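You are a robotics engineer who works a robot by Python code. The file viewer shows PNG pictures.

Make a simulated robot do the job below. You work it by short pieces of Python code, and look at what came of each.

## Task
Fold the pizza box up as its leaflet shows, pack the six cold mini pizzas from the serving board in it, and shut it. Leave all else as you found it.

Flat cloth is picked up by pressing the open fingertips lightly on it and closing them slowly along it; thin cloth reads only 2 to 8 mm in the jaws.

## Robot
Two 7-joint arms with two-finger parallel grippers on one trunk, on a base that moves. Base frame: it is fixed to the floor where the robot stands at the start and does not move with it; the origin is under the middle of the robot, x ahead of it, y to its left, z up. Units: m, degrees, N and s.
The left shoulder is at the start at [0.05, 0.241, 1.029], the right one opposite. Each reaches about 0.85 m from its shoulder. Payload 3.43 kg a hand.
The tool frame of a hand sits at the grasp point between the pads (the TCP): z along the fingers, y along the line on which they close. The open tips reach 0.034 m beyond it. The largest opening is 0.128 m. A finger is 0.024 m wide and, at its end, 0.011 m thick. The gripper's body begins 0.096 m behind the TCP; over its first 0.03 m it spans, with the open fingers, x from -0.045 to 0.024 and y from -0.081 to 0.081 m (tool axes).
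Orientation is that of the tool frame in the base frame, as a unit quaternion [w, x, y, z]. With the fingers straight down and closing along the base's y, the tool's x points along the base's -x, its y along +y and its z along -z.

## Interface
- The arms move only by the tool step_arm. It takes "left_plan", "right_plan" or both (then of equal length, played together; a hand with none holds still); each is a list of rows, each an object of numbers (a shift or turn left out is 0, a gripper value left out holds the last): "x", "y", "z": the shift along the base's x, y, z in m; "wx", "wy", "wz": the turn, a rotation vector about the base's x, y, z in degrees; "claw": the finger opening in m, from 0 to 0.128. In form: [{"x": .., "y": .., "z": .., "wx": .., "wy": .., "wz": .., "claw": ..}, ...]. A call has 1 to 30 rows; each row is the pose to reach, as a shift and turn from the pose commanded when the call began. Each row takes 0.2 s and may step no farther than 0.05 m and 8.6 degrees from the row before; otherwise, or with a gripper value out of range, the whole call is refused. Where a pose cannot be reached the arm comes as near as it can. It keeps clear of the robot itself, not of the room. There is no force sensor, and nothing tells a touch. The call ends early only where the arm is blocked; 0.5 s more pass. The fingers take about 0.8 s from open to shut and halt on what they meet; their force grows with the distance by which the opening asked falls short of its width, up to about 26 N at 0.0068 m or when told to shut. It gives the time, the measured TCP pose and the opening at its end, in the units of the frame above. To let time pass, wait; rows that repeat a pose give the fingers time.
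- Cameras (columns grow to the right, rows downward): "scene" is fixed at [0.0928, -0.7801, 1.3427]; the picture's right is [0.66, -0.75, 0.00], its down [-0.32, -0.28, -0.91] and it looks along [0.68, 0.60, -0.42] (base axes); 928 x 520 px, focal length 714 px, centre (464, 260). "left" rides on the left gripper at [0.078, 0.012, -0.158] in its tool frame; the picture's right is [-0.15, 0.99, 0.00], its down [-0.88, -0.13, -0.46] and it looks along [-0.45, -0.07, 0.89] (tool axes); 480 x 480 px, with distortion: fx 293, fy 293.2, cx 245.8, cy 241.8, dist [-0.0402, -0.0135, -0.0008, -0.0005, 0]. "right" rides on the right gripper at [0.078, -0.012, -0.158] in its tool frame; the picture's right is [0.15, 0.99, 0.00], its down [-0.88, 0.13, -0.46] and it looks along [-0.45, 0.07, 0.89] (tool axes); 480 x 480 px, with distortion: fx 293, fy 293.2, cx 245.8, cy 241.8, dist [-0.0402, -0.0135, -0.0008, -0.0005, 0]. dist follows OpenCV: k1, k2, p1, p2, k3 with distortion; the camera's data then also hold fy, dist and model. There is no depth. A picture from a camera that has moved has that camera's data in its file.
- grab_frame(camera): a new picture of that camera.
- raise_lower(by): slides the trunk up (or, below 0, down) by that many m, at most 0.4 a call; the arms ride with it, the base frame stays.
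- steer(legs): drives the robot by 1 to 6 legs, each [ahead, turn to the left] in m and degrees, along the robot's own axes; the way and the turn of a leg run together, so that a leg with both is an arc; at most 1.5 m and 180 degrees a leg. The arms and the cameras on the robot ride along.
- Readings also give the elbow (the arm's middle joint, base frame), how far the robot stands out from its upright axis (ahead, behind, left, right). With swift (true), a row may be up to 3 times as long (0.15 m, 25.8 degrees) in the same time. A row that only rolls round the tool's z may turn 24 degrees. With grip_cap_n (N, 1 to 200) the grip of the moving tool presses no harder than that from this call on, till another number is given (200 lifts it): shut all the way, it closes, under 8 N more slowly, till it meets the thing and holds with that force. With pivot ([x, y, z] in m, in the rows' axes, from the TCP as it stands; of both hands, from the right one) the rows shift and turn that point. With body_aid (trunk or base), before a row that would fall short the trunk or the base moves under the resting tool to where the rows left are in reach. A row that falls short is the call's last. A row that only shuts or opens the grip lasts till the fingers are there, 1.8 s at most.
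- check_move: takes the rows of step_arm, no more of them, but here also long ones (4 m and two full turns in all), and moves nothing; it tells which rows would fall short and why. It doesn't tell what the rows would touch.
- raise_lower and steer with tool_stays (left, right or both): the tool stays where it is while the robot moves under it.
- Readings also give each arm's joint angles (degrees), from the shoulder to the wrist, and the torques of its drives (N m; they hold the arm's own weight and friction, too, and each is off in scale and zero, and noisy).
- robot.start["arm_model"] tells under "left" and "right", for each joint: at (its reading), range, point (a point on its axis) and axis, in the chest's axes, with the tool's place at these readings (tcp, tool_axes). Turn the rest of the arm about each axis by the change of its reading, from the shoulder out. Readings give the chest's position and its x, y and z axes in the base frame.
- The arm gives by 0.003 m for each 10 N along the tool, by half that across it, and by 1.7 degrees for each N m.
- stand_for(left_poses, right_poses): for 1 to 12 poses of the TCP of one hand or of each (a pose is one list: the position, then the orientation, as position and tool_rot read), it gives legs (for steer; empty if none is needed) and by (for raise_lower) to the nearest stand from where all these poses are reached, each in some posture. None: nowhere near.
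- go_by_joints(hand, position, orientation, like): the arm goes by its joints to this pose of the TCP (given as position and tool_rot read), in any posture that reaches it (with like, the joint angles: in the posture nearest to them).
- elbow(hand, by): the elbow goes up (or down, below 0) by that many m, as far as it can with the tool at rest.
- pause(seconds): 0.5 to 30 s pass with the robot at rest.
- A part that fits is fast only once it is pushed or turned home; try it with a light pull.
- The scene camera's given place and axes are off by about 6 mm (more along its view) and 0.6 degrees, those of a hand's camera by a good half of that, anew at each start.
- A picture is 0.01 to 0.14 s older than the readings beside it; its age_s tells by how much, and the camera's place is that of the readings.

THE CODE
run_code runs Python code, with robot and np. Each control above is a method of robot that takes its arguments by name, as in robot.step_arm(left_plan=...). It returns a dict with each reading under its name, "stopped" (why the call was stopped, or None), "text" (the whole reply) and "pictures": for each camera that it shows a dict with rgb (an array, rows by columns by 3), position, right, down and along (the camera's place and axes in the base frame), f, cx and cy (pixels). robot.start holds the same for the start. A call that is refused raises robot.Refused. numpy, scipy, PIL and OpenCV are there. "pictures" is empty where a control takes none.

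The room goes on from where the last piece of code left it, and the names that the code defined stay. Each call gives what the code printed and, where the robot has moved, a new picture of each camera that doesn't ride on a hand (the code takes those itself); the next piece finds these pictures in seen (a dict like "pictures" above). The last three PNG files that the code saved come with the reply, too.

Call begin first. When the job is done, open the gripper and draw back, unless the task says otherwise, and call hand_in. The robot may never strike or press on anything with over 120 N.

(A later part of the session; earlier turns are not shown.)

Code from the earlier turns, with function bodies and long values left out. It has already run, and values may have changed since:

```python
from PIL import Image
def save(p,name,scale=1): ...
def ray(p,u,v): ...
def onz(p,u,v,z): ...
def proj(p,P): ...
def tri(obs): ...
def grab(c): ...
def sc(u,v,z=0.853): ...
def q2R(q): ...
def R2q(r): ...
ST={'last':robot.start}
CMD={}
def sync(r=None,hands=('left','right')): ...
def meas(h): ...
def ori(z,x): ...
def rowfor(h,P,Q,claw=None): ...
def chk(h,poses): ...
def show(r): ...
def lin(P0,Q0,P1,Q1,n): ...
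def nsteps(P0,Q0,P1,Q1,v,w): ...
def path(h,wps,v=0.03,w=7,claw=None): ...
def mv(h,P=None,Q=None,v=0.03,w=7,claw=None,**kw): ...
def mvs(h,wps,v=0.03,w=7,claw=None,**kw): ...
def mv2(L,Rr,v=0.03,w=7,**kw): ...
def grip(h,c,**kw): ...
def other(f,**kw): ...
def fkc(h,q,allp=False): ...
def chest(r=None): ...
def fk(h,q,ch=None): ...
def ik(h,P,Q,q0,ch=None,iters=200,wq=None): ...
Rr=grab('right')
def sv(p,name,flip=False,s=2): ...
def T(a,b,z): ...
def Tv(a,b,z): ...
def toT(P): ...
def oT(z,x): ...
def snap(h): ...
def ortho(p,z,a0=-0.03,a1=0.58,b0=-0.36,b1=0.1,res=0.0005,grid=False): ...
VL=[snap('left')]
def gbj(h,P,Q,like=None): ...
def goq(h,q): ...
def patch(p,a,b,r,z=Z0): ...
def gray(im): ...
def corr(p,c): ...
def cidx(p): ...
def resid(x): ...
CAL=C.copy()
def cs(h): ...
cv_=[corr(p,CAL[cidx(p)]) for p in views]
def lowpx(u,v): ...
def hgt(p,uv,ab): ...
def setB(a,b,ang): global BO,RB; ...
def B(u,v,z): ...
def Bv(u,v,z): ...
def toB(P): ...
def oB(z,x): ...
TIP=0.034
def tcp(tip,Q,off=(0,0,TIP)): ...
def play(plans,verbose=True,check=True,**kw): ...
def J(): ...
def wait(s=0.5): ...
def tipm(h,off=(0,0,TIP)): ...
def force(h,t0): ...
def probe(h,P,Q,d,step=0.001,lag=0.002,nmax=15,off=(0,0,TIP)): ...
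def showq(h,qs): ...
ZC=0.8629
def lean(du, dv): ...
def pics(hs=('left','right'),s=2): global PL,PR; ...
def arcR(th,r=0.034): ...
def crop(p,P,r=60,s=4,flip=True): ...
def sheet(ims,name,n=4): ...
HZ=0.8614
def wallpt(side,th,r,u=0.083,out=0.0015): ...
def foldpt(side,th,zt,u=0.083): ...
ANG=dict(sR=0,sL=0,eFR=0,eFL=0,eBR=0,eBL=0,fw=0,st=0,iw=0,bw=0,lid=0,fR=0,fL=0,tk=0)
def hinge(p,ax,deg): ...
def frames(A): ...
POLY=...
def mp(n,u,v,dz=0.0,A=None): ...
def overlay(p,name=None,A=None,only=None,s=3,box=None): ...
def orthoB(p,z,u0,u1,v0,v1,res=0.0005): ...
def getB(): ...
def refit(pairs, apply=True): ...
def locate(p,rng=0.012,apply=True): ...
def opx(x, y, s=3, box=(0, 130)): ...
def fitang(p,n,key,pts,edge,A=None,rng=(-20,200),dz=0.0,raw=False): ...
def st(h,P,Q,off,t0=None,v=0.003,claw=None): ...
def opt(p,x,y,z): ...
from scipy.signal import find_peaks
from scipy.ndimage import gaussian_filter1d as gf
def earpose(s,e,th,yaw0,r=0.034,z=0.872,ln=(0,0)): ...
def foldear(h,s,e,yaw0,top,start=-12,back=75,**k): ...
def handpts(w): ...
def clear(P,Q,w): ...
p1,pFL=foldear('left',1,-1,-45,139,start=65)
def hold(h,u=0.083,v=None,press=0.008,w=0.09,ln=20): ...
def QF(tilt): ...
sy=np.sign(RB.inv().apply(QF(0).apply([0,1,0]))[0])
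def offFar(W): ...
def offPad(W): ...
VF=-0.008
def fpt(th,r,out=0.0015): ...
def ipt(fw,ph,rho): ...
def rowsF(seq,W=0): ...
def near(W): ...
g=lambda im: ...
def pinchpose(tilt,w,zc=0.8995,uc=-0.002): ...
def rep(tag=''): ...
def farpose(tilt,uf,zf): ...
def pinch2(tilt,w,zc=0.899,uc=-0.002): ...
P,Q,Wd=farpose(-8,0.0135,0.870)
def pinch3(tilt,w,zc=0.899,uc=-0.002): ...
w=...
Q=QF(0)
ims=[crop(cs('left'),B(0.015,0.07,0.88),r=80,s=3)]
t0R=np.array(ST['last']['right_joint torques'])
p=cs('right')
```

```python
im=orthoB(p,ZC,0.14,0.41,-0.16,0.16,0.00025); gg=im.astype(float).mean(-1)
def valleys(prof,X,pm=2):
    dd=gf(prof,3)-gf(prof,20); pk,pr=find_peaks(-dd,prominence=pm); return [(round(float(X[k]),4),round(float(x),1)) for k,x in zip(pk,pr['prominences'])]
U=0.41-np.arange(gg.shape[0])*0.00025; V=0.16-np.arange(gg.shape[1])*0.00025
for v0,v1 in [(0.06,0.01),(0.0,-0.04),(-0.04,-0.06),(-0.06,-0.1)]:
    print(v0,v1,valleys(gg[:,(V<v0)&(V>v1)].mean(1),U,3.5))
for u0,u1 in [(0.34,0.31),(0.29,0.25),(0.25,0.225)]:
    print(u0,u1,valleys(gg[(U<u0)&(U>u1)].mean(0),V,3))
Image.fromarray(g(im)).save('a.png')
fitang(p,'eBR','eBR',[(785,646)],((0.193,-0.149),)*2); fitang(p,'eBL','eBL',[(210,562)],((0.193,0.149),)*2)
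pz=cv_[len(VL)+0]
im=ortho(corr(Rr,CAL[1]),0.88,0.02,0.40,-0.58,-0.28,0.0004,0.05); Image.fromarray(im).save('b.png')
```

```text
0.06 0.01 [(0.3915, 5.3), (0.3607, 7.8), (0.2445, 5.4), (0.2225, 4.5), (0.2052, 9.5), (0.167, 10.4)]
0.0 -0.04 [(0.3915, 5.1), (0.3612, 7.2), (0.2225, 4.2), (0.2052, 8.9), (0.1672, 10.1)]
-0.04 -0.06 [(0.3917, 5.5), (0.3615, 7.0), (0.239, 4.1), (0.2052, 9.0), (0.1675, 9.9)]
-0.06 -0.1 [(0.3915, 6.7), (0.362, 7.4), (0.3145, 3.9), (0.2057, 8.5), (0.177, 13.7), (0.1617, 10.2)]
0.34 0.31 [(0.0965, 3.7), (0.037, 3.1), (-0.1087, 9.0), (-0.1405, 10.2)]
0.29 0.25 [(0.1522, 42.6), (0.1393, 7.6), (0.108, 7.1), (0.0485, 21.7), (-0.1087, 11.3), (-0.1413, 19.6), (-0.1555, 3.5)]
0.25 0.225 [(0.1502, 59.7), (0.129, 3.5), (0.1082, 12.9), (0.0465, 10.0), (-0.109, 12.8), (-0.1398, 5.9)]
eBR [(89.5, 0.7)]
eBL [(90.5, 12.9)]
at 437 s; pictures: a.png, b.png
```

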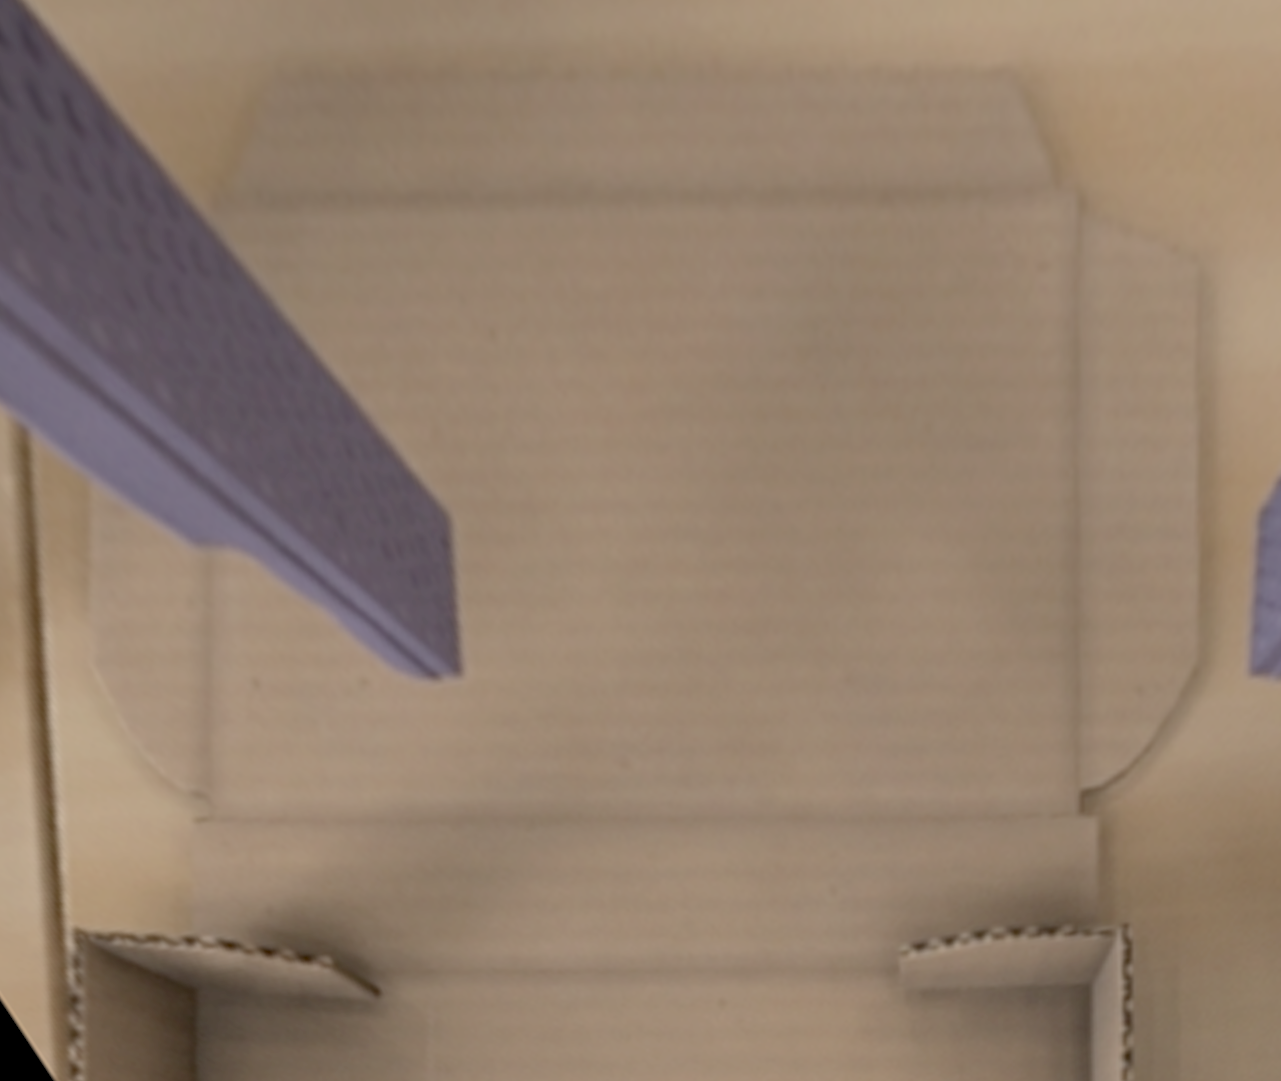

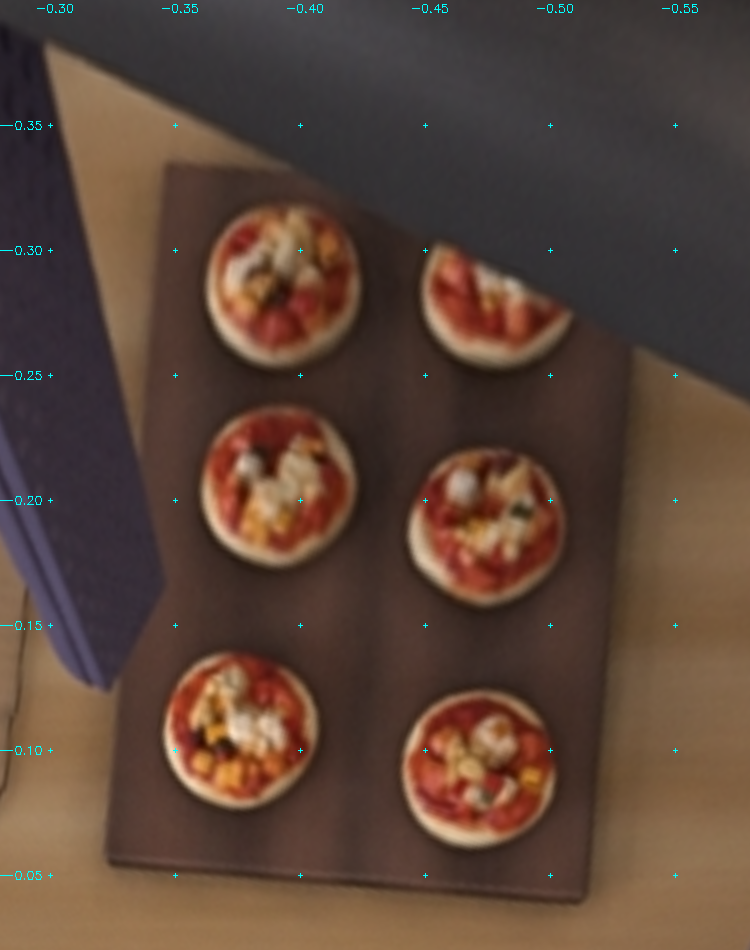

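```python
o=toT(B(0.0012,-0.0003,0)); setB(o[0],o[1],-4.0)
UL=0.2042; UT=0.3602
def frames(A):
    F={'base':np.eye(4)}; z=HZ
    for s,n in ((-1,'R'),(1,'L')):
        F['s'+n]=hinge((0,s*0.114,z),(s,0,0),A['s'+n])
        F['eF'+n]=F['s'+n]@hinge((0.003,0,z),(0,1,0),A['eF'+n])
        F['eB'+n]=F['s'+n]@hinge((0.164,0,z),(0,-1,0),A['eB'+n])
    F['fw']=hinge((0,0,z),(0,1,0),A['fw'])
    F['st']=F['fw']@hinge((-0.0385,0,z),(0,1,0),A['st'])
    F['iw']=F['st']@hinge((-0.045,0,z),(0,1,0),A['iw'])
    F['bw']=hinge((0.166,0,z),(0,-1,0),A['bw'])
    F['lid']=F['bw']@hinge((UL,0,z),(0,-1,0),A['lid'])
    for s,n in ((-1,'R'),(1,'L')): F['f'+n]=F['lid']@hinge((0,s*0.1085,z),(s,0,0),A['f'+n])
    F['tk']=F['lid']@hinge((UT,0,z),(0,-1,0),A['tk'])
    return F
POLY.update(bw=[(.166,-.113),(.166,.113),(UL,.113),(UL,-.113)],lid=[(UL,-.1085),(UL,.1085),(UT,.1085),(UT,-.1085)],tk=[(UT,-.104),(UT,.104),(.390,.092),(.390,-.092)])
for s,n in ((-1,'R'),(1,'L')): POLY['f'+n]=[(.2105,s*.1085),(.213,s*.117),(.222,s*.126),(.243,s*.1385),(.344,s*.1385),(.356,s*.1085)]
mv('right',B(0.10,-0.16,0.99),oB(lean(5,0),(-0.5,-1,0)),claw=0.0,verbose=False)
r=other('steer',legs=[[0.10,0]]); print(r['robot x, y, heading'],toT([*r['robot x, y, heading'][:2],0]))
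hold('left',u=0.088,v=0.0,press=0.011,w=0.10,ln=22)
def QS(ln): return oB(lean(ln,1.5),(0,-1,0))
offS=(-0.0115,-sy*0.0105,TIP)
Q=QS(12)
mvs('right',[(tcp(B(0.30,-0.146,0.92),Q,offS),Q),(tcp(B(0.30,-0.146,0.868),Q,offS),Q)],v=0.02);wait();J()
t0R=np.array(ST['last']['right_joint torques'])
p=cs('right'); overlay(p,'a.png',only=['base','bw','lid','fR','fL','tk','sR','sL'])
```

```text
t=440.6 | l [ 0.807  -0.2107  1.019 ] w=0.0705 err=[0. 0. 0.] 0.0deg | r [ 0.7382 -0.534   0.9887] w=0.0003 err=[0. 0. 0.] 0.0deg
[0.2189, -0.2688, -15.6] [-0.3069 -0.1744  0.    ]
hold [-5.7444  6.6411 20.5431] [0.0865 0.0004 0.8615]
t=448.9 | l [ 0.6786 -0.3484  0.8971] w=0.1004 err=[-1.2  0.8  9.6] 0.3deg | r [ 0.8321 -0.5716  0.9037] w=0.0003 err=[-0.  -1.   0.6] 0.5deg
L [70.4, 32.0, -83.9, 94.0, 85.7, -67.9, -34.3] R [79.8, 7.8, -87.9, 38.1, 77.3, -71.9, -55.2]
at 449 s; pictures: scene, a.png
```

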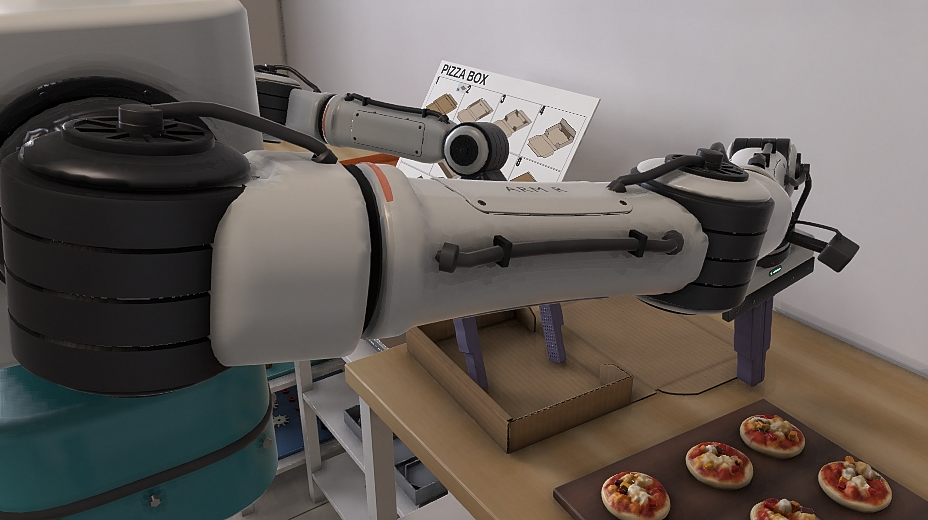

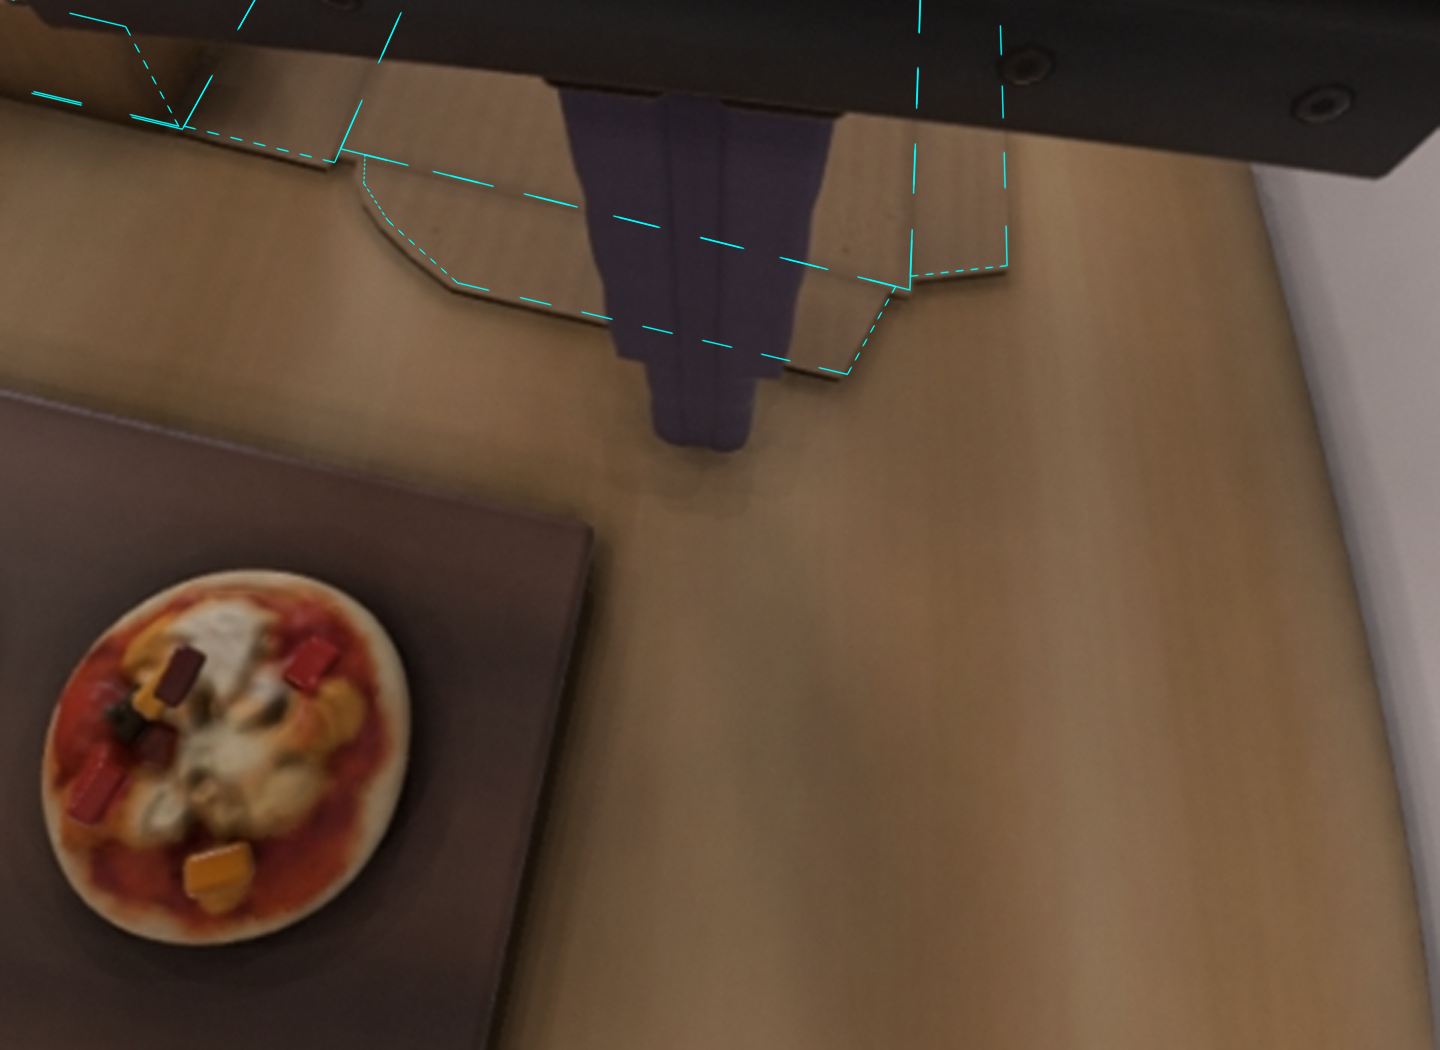

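```python
def lidpt(psi,v,r=0.134):
    t=np.radians(psi); return B(0.166+r*np.cos(t),v,0.860+r*np.sin(t))
st('right',B(0.30,-0.145,0.860),Q,offS,t0R)
for v in (-0.140,-0.137,-0.134,-0.132): st('right',B(0.30,v,0.8595),Q,offS,t0R)
for psi in (2,5,10): st('right',lidpt(psi,-0.132),Q,offS,t0R)
p=cs('right'); overlay(p,'a.png',dict(ANG,bw=8,lid=3),only=['base','bw','lid','fR','fL','tk','sR','sL'])
```

```text
cmd [ 0.3   -0.145  0.86 ] got [ 0.2986 -0.1468  0.8615] F [0.6 0.1 0.2] 0.0003
cmd [ 0.3    -0.14    0.8595] got [ 0.2993 -0.1421  0.86  ] F [-0.7 -1.2  1.8] 0.0003
cmd [ 0.3    -0.137   0.8595] got [ 0.2992 -0.1417  0.8599] F [ 0.3 -4.1  2. ] 0.0003
cmd [ 0.3    -0.134   0.8595] got [ 0.2998 -0.1404  0.8605] F [-1.3 -6.4  3.2] 0.0003
cmd [ 0.3    -0.132   0.8595] got [ 0.3008 -0.1395  0.8607] F [ 0.3 -6.6  2.5] 0.0003
cmd [ 0.2999 -0.132   0.8647] got [ 0.2986 -0.1367  0.8653] F [ 0.8 -3.5 -0.9] 0.0003
cmd [ 0.2995 -0.132   0.8717] got [ 0.2986 -0.1367  0.8705] F [ 0.8 -3.5 -1.4] 0.0003
cmd [ 0.298  -0.132   0.8833] got [ 0.2985 -0.1357  0.8828] F [ 0.8 -3.6 -1.9] 0.0003
at 455 s; pictures: scene, a.png
```

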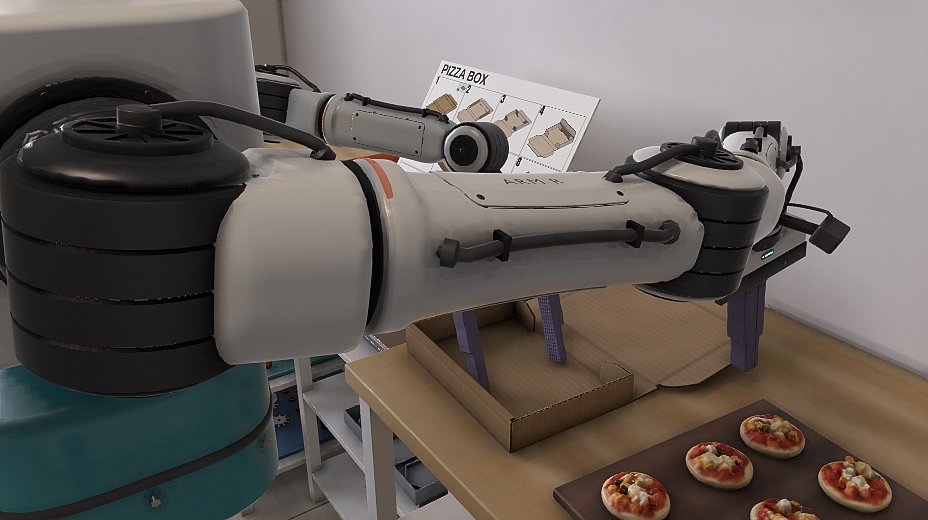

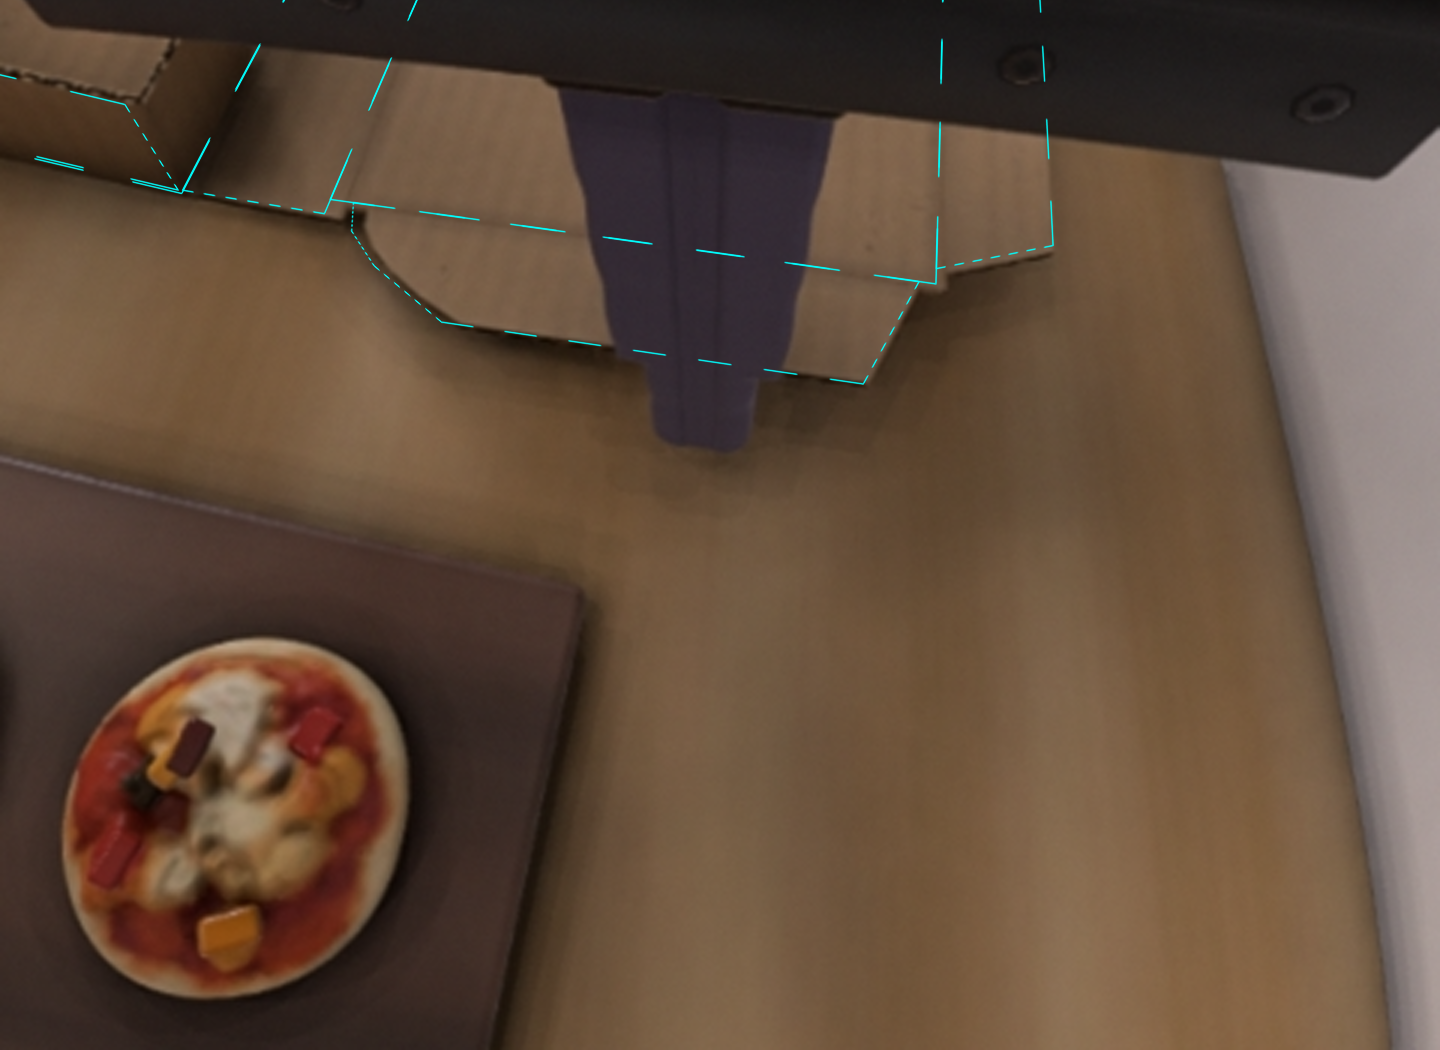

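```python
v=-0.131
for psi in (15,20,26,32,39,46,53,60,67,72):
    Q=QS(min(40,12+0.6*(psi-10)))
    m=st('right',lidpt(psi,v,0.133),Q,offS,t0R,v=0.005)
    lag=v-m[1]
    if lag<0.0012: print('lost?'); break
    v+=float(np.clip(0.0045-lag,-0.001,0.002))
p=cs('right'); overlay(p,'a.png',dict(ANG,bw=psi-10,lid=14,fR=20),only=['base','bw','lid','fR','fL','tk','sR','sL'])
```

```text
cmd [ 0.2945 -0.131   0.8944] got [ 0.2935 -0.1316  0.8942] F [-0.4  0.5 -0.4] 0.0003
lost?
at 456 s; pictures: scene, a.png
```

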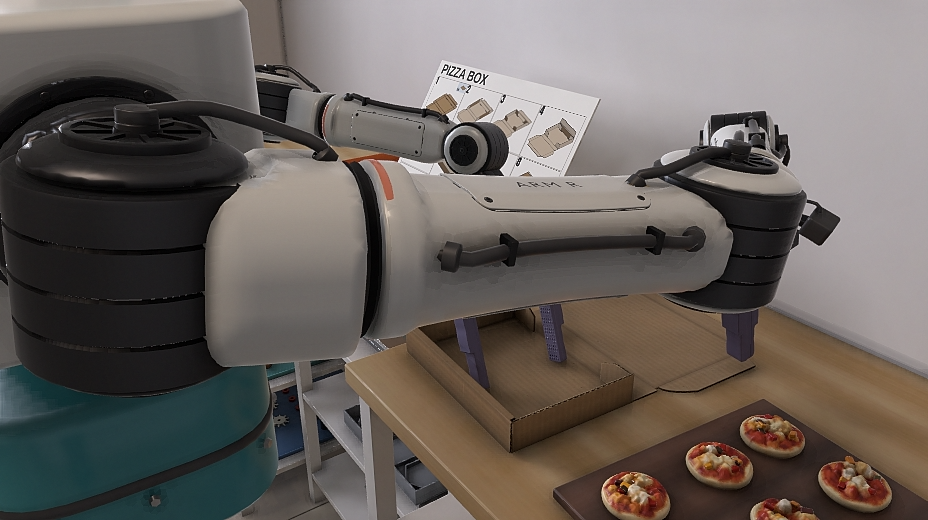

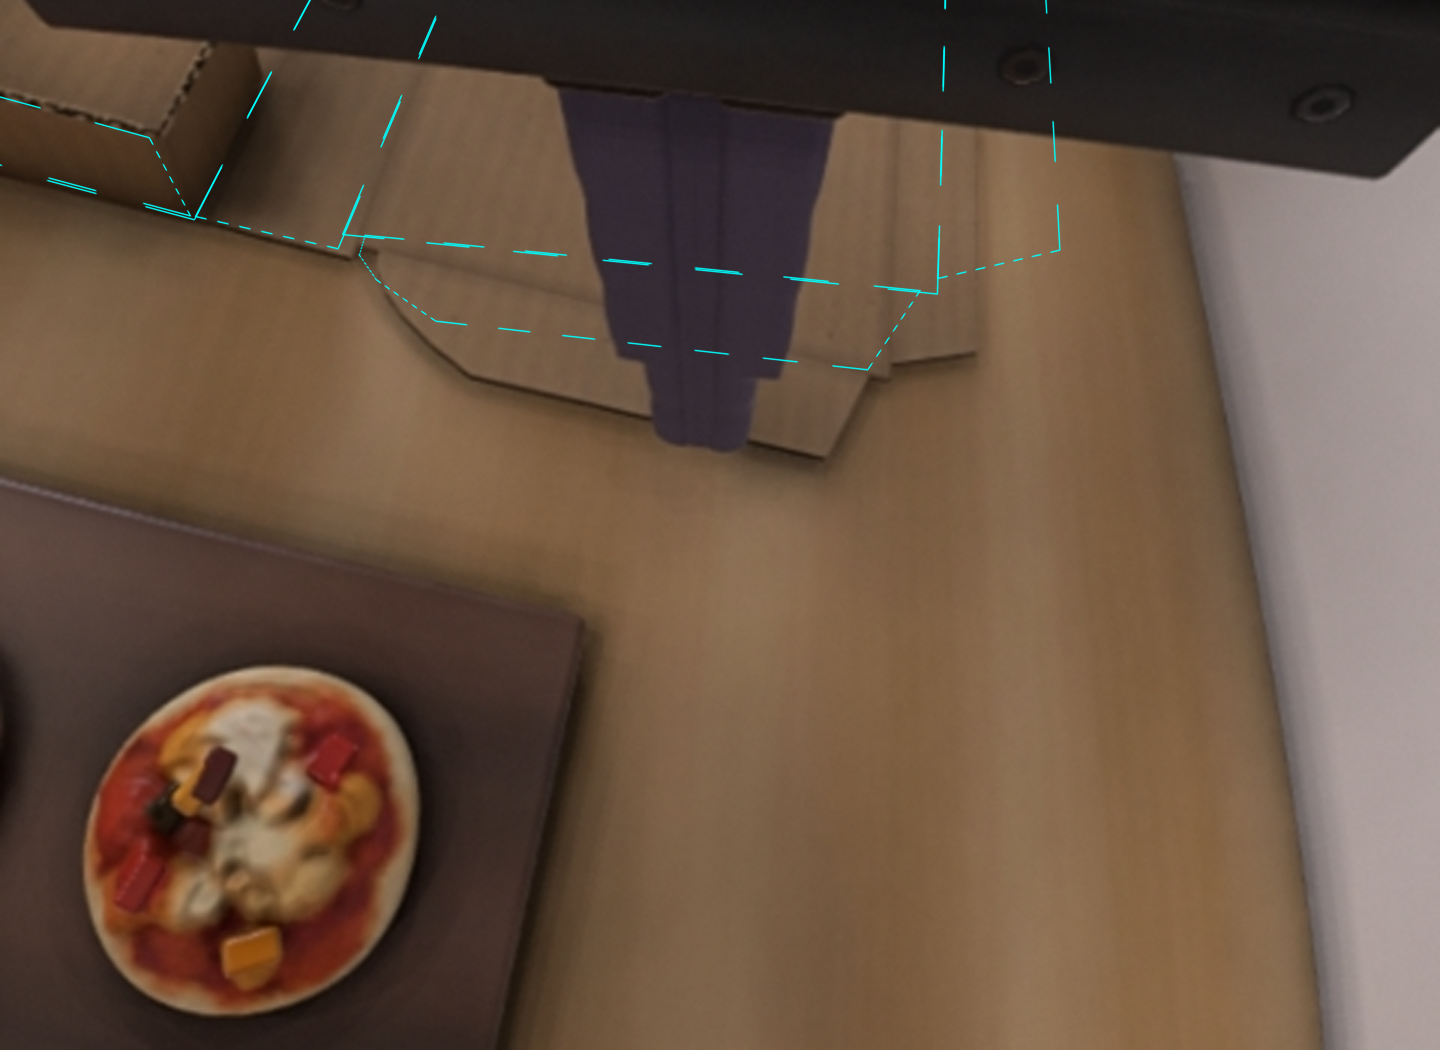

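```python
refit([((UL,-0.113),opt(p,350,254,ZC)[:2]),((0.243,-0.1385),opt(p,471,374,ZC)[:2]),((0.344,-0.1385),opt(p,826,455,ZC)[:2]),((0.390,-0.092),opt(p,977,351,ZC)[:2]),((UT,-0.1085),opt(p,889,375,ZC)[:2])])
Q=QS(12)
mv('right',tcp(B(0.30,-0.15,0.90),Q,offS),Q,v=0.01,verbose=False)
mv('left',CMD['left'][0]+[0,0,0.075],None,v=0.02,verbose=False)
Ql=oB(lean(18,-20),(0,1,0)); offC=(0.011,0,TIP)
print(clear(tcp(B(0.295,-0.02,0.863),Ql,offC),Ql,0))
mvs('left',[(tcp(B(0.295,-0.02,0.92),Ql,offC),Ql),(tcp(B(0.295,-0.02,0.876),Ql,offC),Ql)],claw=0.0,v=0.025); J()
t0L=np.array(ST['last']['left_joint torques'])
st('left',B(0.295,-0.02,0.856),Ql,offC,t0L,v=0.006)
mv('right',tcp(B(0.30,-0.146,0.868),Q,offS),Q,v=0.01,verbose=False); wait()
t0R=np.array(ST['last']['right_joint torques'])
LID=['base','bw','lid','fR','fL','tk','sR','sL']
p=cs('right'); overlay(p,'a.png',only=LID)
```

```text
shift mm [ 1.7   -2.053] turn 0.91 resid 1.1533521593275475
B [ 0.0729 -0.1338 -3.0894]
{'leaf': np.float64(0.044), 'wall': np.float64(0.134), 'body_z': np.float64(0.088)}
t=462.3 | l [ 0.8595 -0.4311  0.9104] w=0.0000 err=[-1.6 -0.1  0.4] 0.2deg | r [ 0.8357 -0.5745  0.9342] w=0.0003 err=[-0.1 -1.4 -0.9] 0.4deg
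L [75.4, 9.3, -81.3, 49.5, 80.3, -59.8, -56.7] R [82.4, 8.9, -85.6, 39.7, 77.2, -75.3, -56.1]
cmd [ 0.295 -0.02   0.856] got [ 0.2956 -0.0222  0.8646] F [-2.4  1.6  9.9] 0.0
at 465 s; pictures: scene, a.png
```

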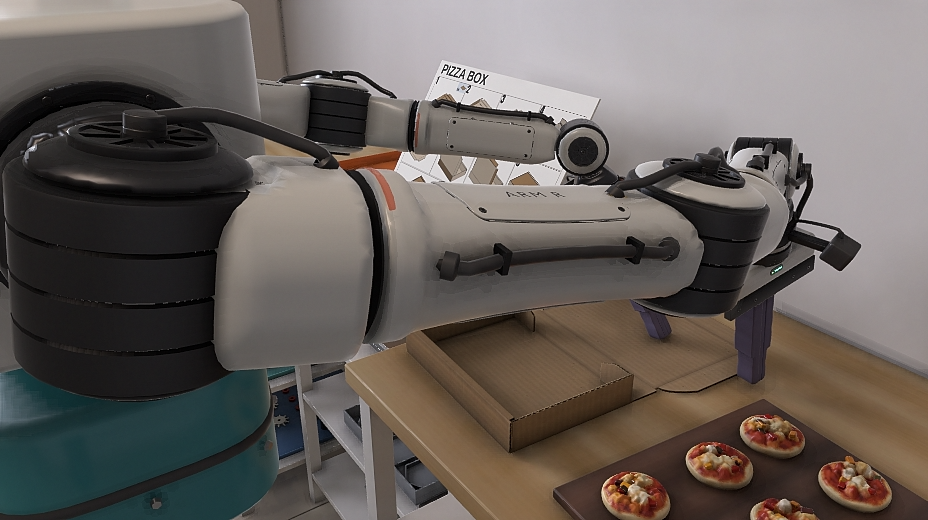

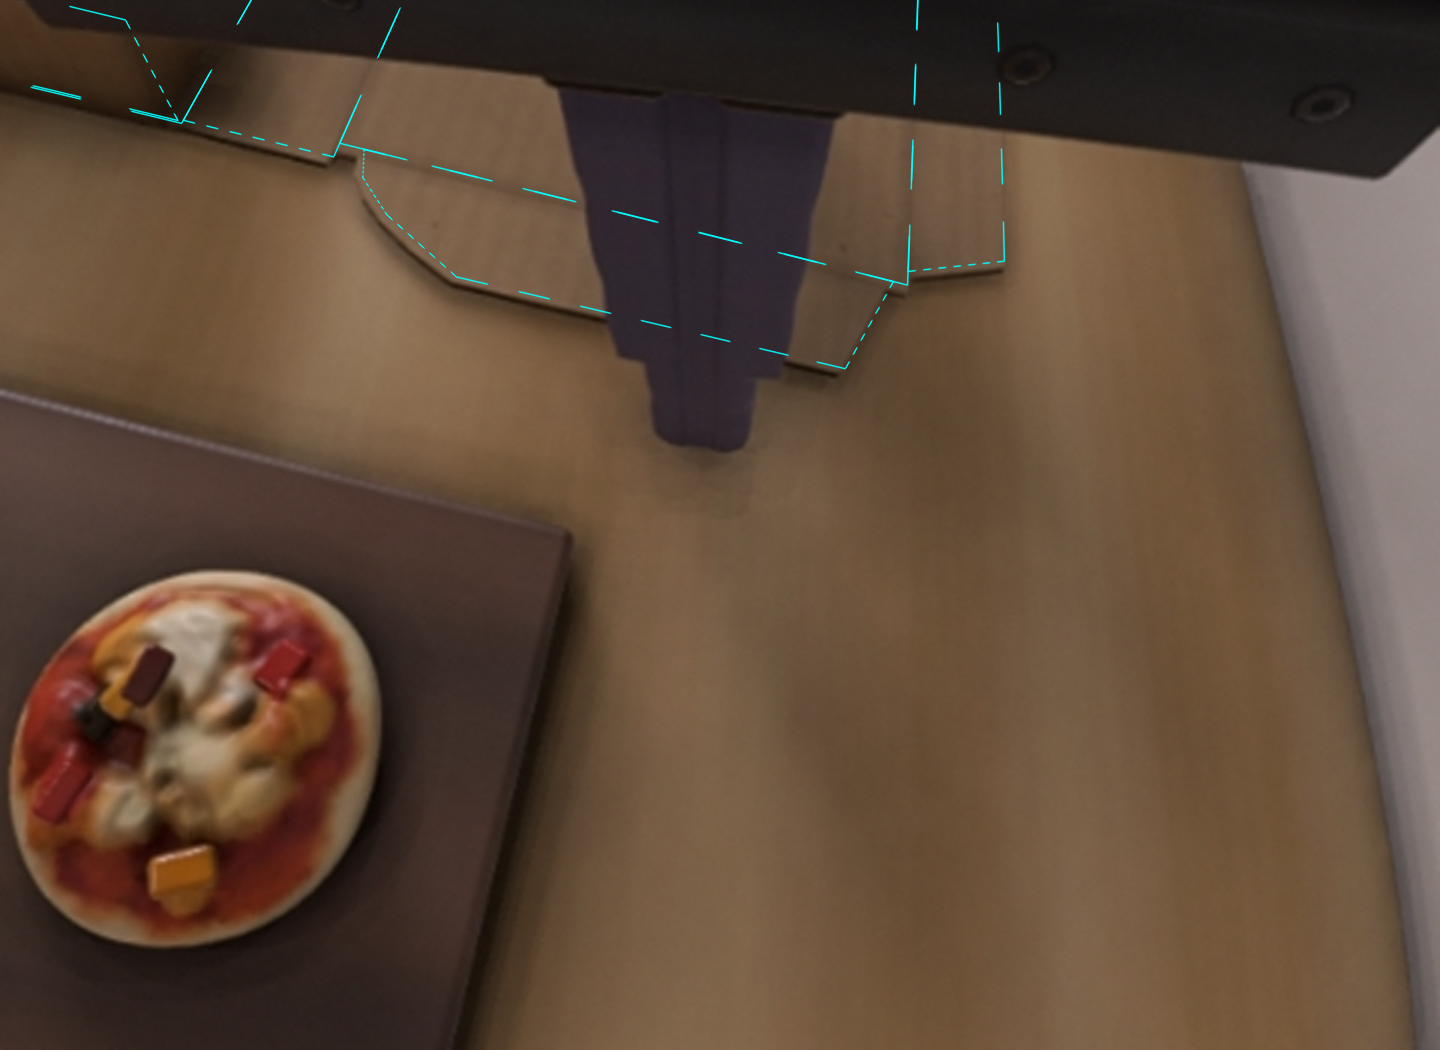

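```python
st('left',B(0.295,-0.02,0.849),Ql,offC,t0L,v=0.006)
for v,z in [(-0.146,0.860),(-0.141,0.8595),(-0.131,0.8595),(-0.131,0.864),(-0.1305,0.868),(-0.129,0.872),(-0.127,0.876),(-0.124,0.880),(-0.121,0.882)]:
    m=st('right',B(0.30,v,z),Q,offS,t0R)
    if z>0.862 and v-m[1]<0.0015: print('lost'); break
p1=cs('right')
st('right',B(0.30,-0.146,0.878),Q,offS,t0R,v=0.005); wait()
p=cs('right'); overlay(p,'a.png',dict(ANG,fR=25),only=LID)
```

```text
cmd [ 0.295 -0.02   0.849] got [ 0.2946 -0.0209  0.8642] F [-7.5  4.4 21.9] 0.0
cmd [ 0.3   -0.146  0.86 ] got [ 0.2997 -0.1478  0.8604] F [-0.3 -1.   0.8] 0.0003
cmd [ 0.3    -0.141   0.8595] got [ 0.2993 -0.1433  0.861 ] F [-0.5 -1.1  1.3] 0.0003
cmd [ 0.3    -0.131   0.8595] got [ 0.2992 -0.1393  0.8611] F [-0.2 -9.2  1.2] 0.0003
cmd [ 0.3   -0.131  0.864] got [ 0.2998 -0.1385  0.8634] F [ 1.4 -7.1 -1.8] 0.0003
cmd [ 0.3    -0.1305  0.868 ] got [ 0.3004 -0.1372  0.8663] F [ 0.4 -6.8 -3. ] 0.0003
cmd [ 0.3   -0.129  0.872] got [ 0.3008 -0.1372  0.8709] F [ 1.1 -7.9 -3.8] 0.0003
cmd [ 0.3   -0.127  0.876] got [ 0.2985 -0.1294  0.8763] F [-0.1 -0.6  0.8] 0.0003
cmd [ 0.3   -0.124  0.88 ] got [ 0.299  -0.1259  0.8804] F [ 0.2  0.1 -0.3] 0.0003
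cmd [ 0.3   -0.121  0.882] got [ 0.3    -0.1221  0.8826] F [ 0.2 -0.8 -0.2] 0.0003
lost
cmd [ 0.3   -0.146  0.878] got [ 0.3005 -0.1462  0.8787] F [-0.2 -0.6  0.9] 0.0003
at 476 s; pictures: scene, a.png
```

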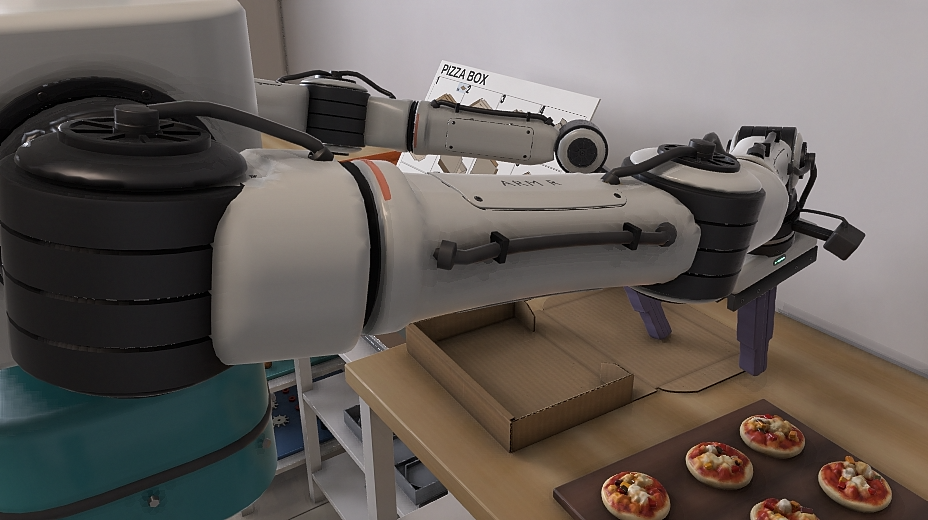

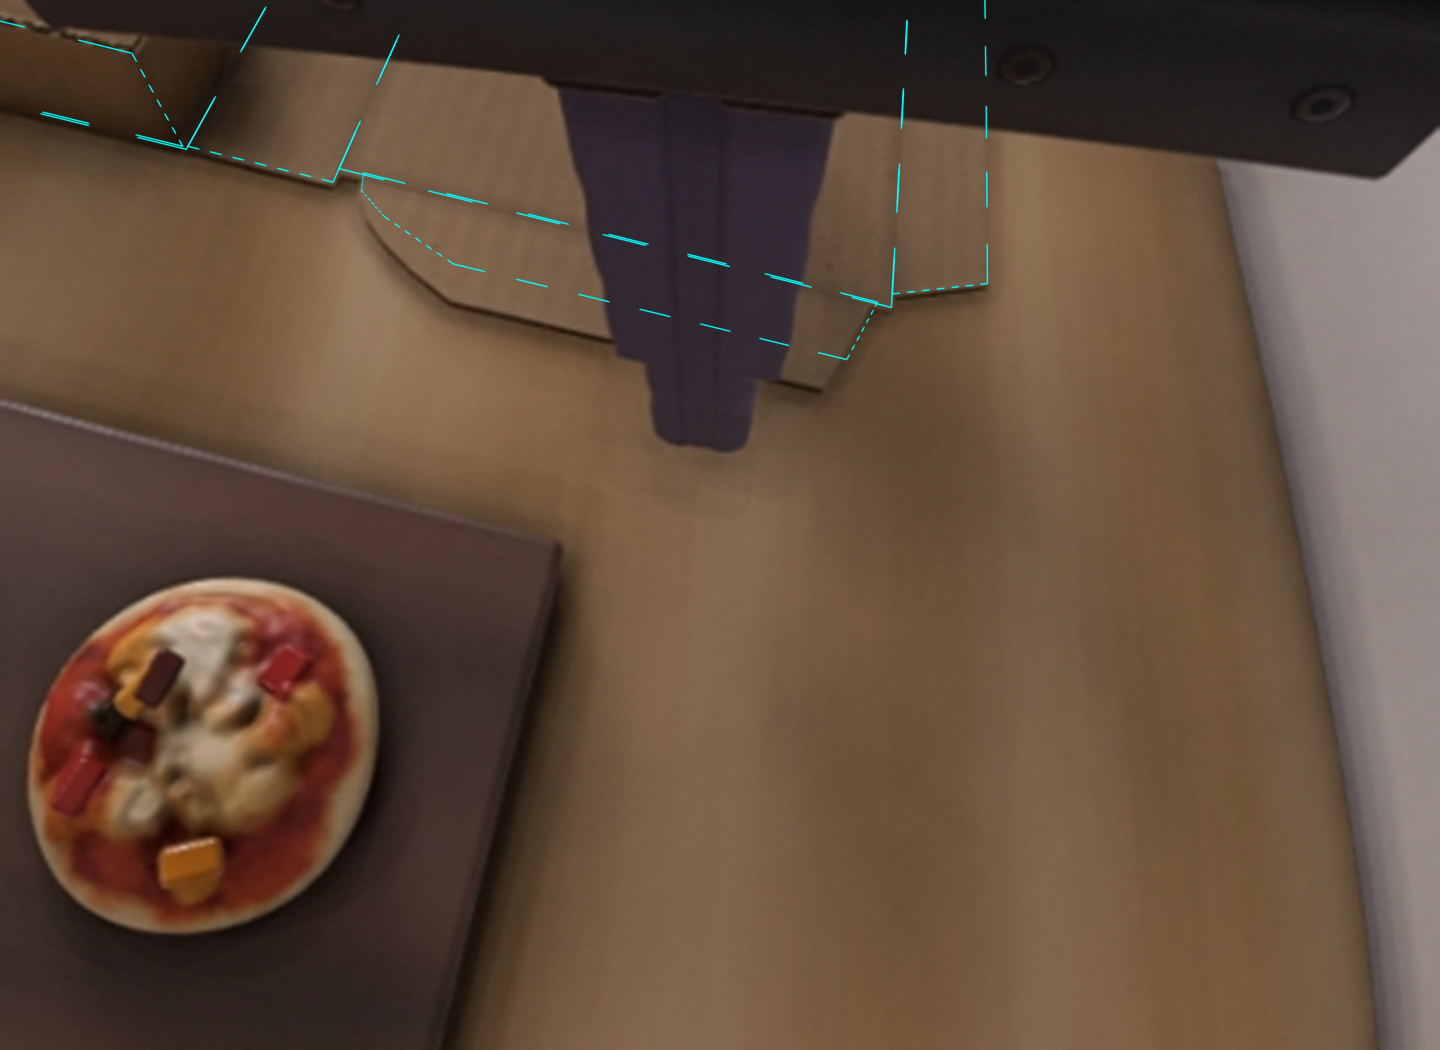

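```python
W=0.05; Q=oB(lean(6,5),(-1,0,0)); offP=(0,-W/2,TIP)
mv('right',CMD['right'][0]+Bv(0,-0.01,0.035),None,v=0.02,verbose=False)
mvs('right',[(tcp(B(0.285,-0.147,0.905),Q,offP),Q),(tcp(B(0.285,-0.146,0.868),Q,offP),Q)],claw=W,v=0.015); J(); wait()
t0R=np.array(ST['last']['right_joint torques'])
for v,z in [(-0.146,0.860),(-0.141,0.859),(-0.129,0.859),(-0.129,0.864),(-0.1285,0.868),(-0.1275,0.872),(-0.1255,0.876),(-0.123,0.879),(-0.121,0.881)]:
    m=st('right',B(0.285,v,z),Q,offP,t0R)
    if z>0.862 and v-m[1]<0.0025: print('lost'); break
p1=cs('right')
st('right',B(0.285,-0.146,0.878),Q,offP,t0R,v=0.005); wait()
p=cs('right'); overlay(p,'a.png',dict(ANG,fR=25),only=LID)
```

```text
t=480.6 | l [ 0.8606 -0.4315  0.8981] w=0.0000 err=[-0.5 -0.5 15.1] 0.8deg | r [ 0.8254 -0.5303  0.9049] w=0.0502 err=[-1.3 -0.3  1. ] 0.4deg
L [73.7, 8.3, -80.9, 47.2, 79.7, -57.9, -58.3] R [78.4, 1.5, -79.4, 29.3, 77.0, -77.1, 29.3]
cmd [ 0.285 -0.146  0.86 ] got [ 0.2852 -0.1484  0.8623] F [-1.1 -1.5  3.7] 0.0502
cmd [ 0.285 -0.141  0.859] got [ 0.2857 -0.1449  0.861 ] F [ 0.  -4.   5.3] 0.0507
cmd [ 0.285 -0.129  0.859] got [ 0.2844 -0.1392  0.8615] F [-1.8 -9.4  4.4] 0.052
cmd [ 0.285 -0.129  0.864] got [ 0.2852 -0.1381  0.8646] F [-0.  -8.8 -0.7] 0.052
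cmd [ 0.285  -0.1285  0.868 ] got [ 0.2846 -0.1376  0.8658] F [-0.9 -9.7 -1.6] 0.0526
cmd [ 0.285  -0.1275  0.872 ] got [ 0.2845 -0.1267  0.8721] F [-0.3 -0.   0.6] 0.0502
lost
cmd [ 0.285 -0.146  0.878] got [ 0.2852 -0.1461  0.8789] F [-0.3 -0.4  0.9] 0.0502
at 488 s; pictures: scene, a.png
```

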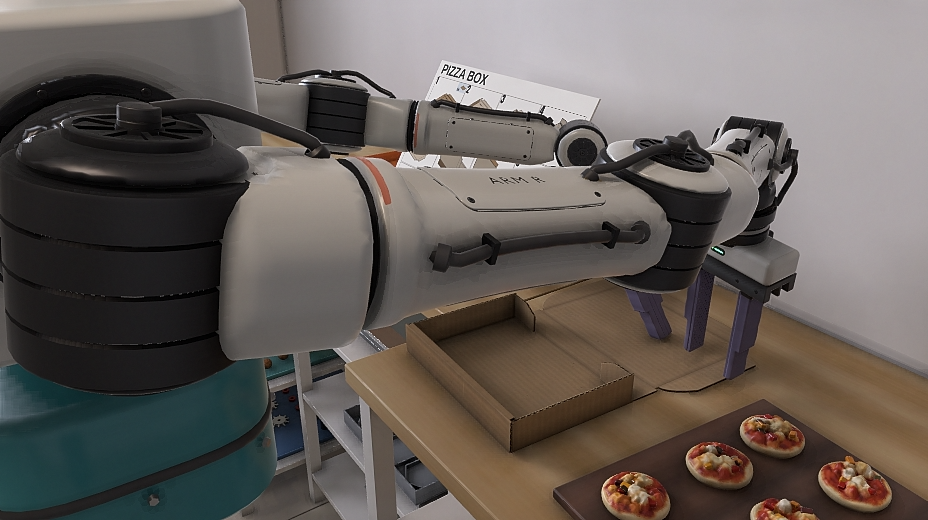

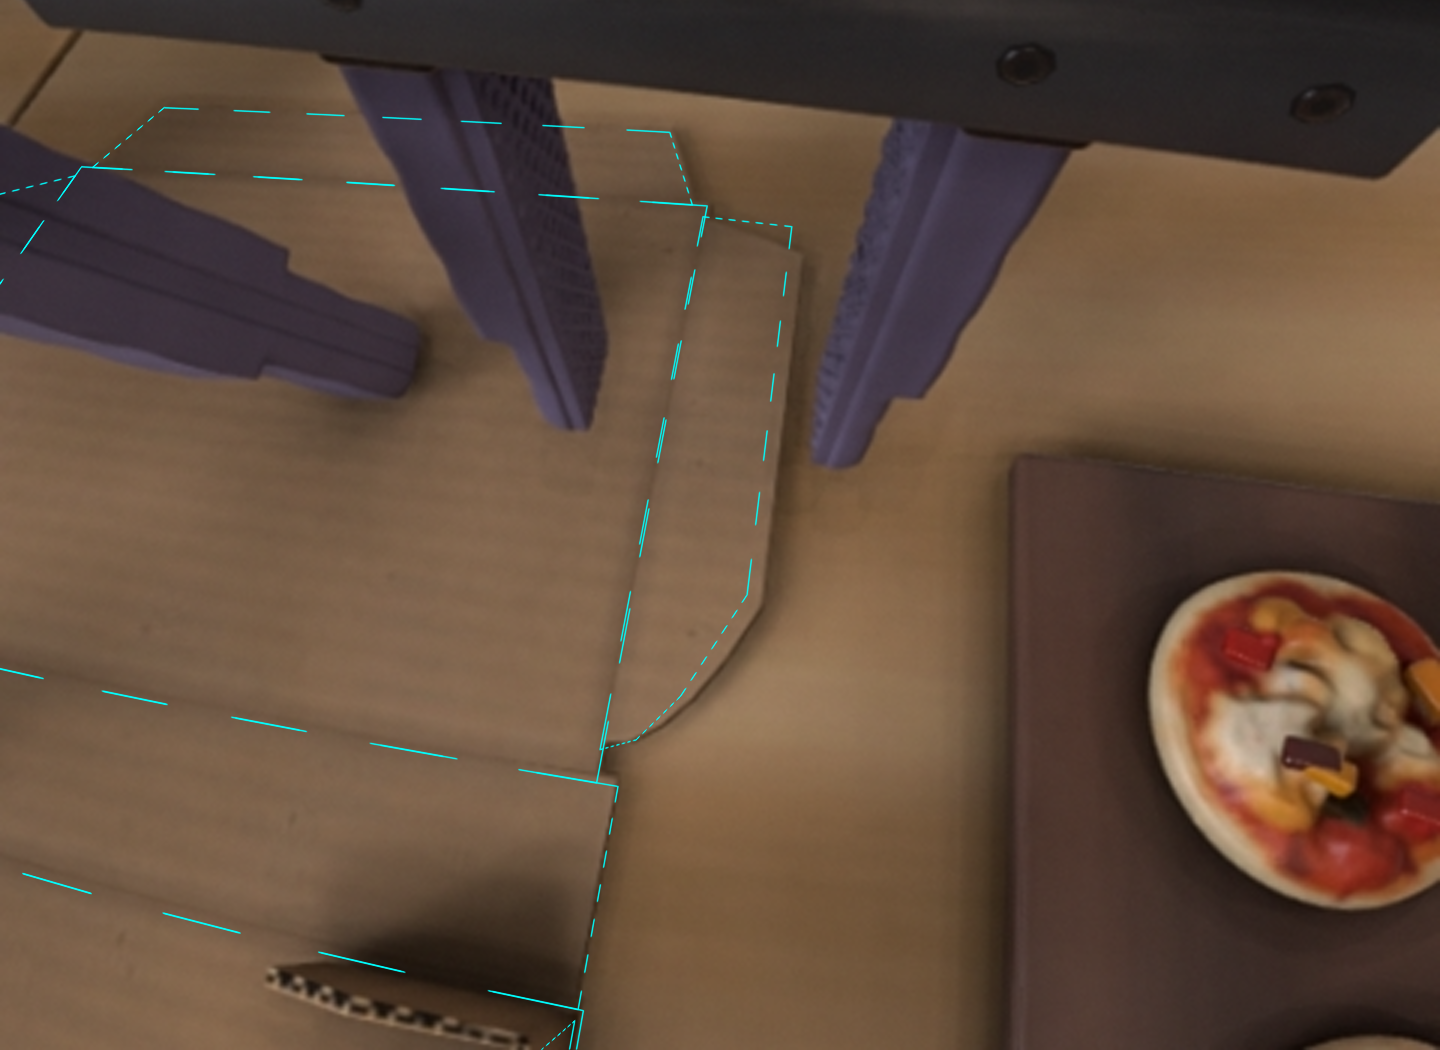

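```python
Q=oB(lean(0,1),(0,-1,0)); offS=(-0.0115,0,TIP); UU=0.262
mv('right',CMD['right'][0]+Bv(-0.01,-0.01,0.035),None,v=0.02,verbose=False)
mvs('right',[(tcp(B(UU,-0.147,0.905),Q,offS),Q),(tcp(B(UU,-0.144,0.868),Q,offS),Q)],claw=0.0,v=0.015); J(); wait()
t0R=np.array(ST['last']['right_joint torques'])
for v,z in [(-0.144,0.859),(-0.140,0.8585),(-0.127,0.8585),(-0.127,0.863),(-0.1265,0.867),(-0.1255,0.871),(-0.124,0.875),(-0.122,0.878),(-0.120,0.881)]:
    m=st('right',B(UU,v,z),Q,offS,t0R)
    if z>0.862 and v-m[1]<0.003: print('lost'); break
p1=cs('right')
st('right',B(UU,-0.146,0.878),Q,offS,t0R,v=0.005); wait()
p=cs('right'); overlay(p,'a.png',dict(ANG,fR=25),only=LID)
```

```text
t=492.2 | l [ 0.8592 -0.4309  0.8973] w=0.0000 err=[-1.9  0.1 14.3] 0.8deg | r [ 0.7966 -0.5559  0.9016] w=0.0000 err=[-1.8 -1.3 -0.2] 0.2deg
L [73.6, 8.2, -81.0, 47.1, 79.6, -57.7, -58.4] R [79.2, 2.1, -82.0, 27.0, 79.3, -83.4, -63.3]
cmd [ 0.262 -0.144  0.859] got [ 0.261  -0.1451  0.8609] F [ 0.2 -0.7  2.3] 0.0
cmd [ 0.262  -0.14    0.8585] got [ 0.2613 -0.1428  0.8598] F [-0.5 -3.7  3.2] 0.0
cmd [ 0.262  -0.127   0.8585] got [ 0.2614 -0.1375  0.8602] F [ -0.7 -13.3   3.6] 0.0
cmd [ 0.262 -0.127  0.863] got [ 0.2636 -0.1393  0.8625] F [  0.  -11.9  -0.8] 0.0
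cmd [ 0.262  -0.1265  0.867 ] got [ 0.2616 -0.128   0.8688] F [-0.1 -0.6  1.5] 0.0
lost
cmd [ 0.262 -0.146  0.878] got [ 0.2619 -0.1461  0.8787] F [ 0.1 -0.3  1.4] 0.0
at 499 s; pictures: scene, a.png
```

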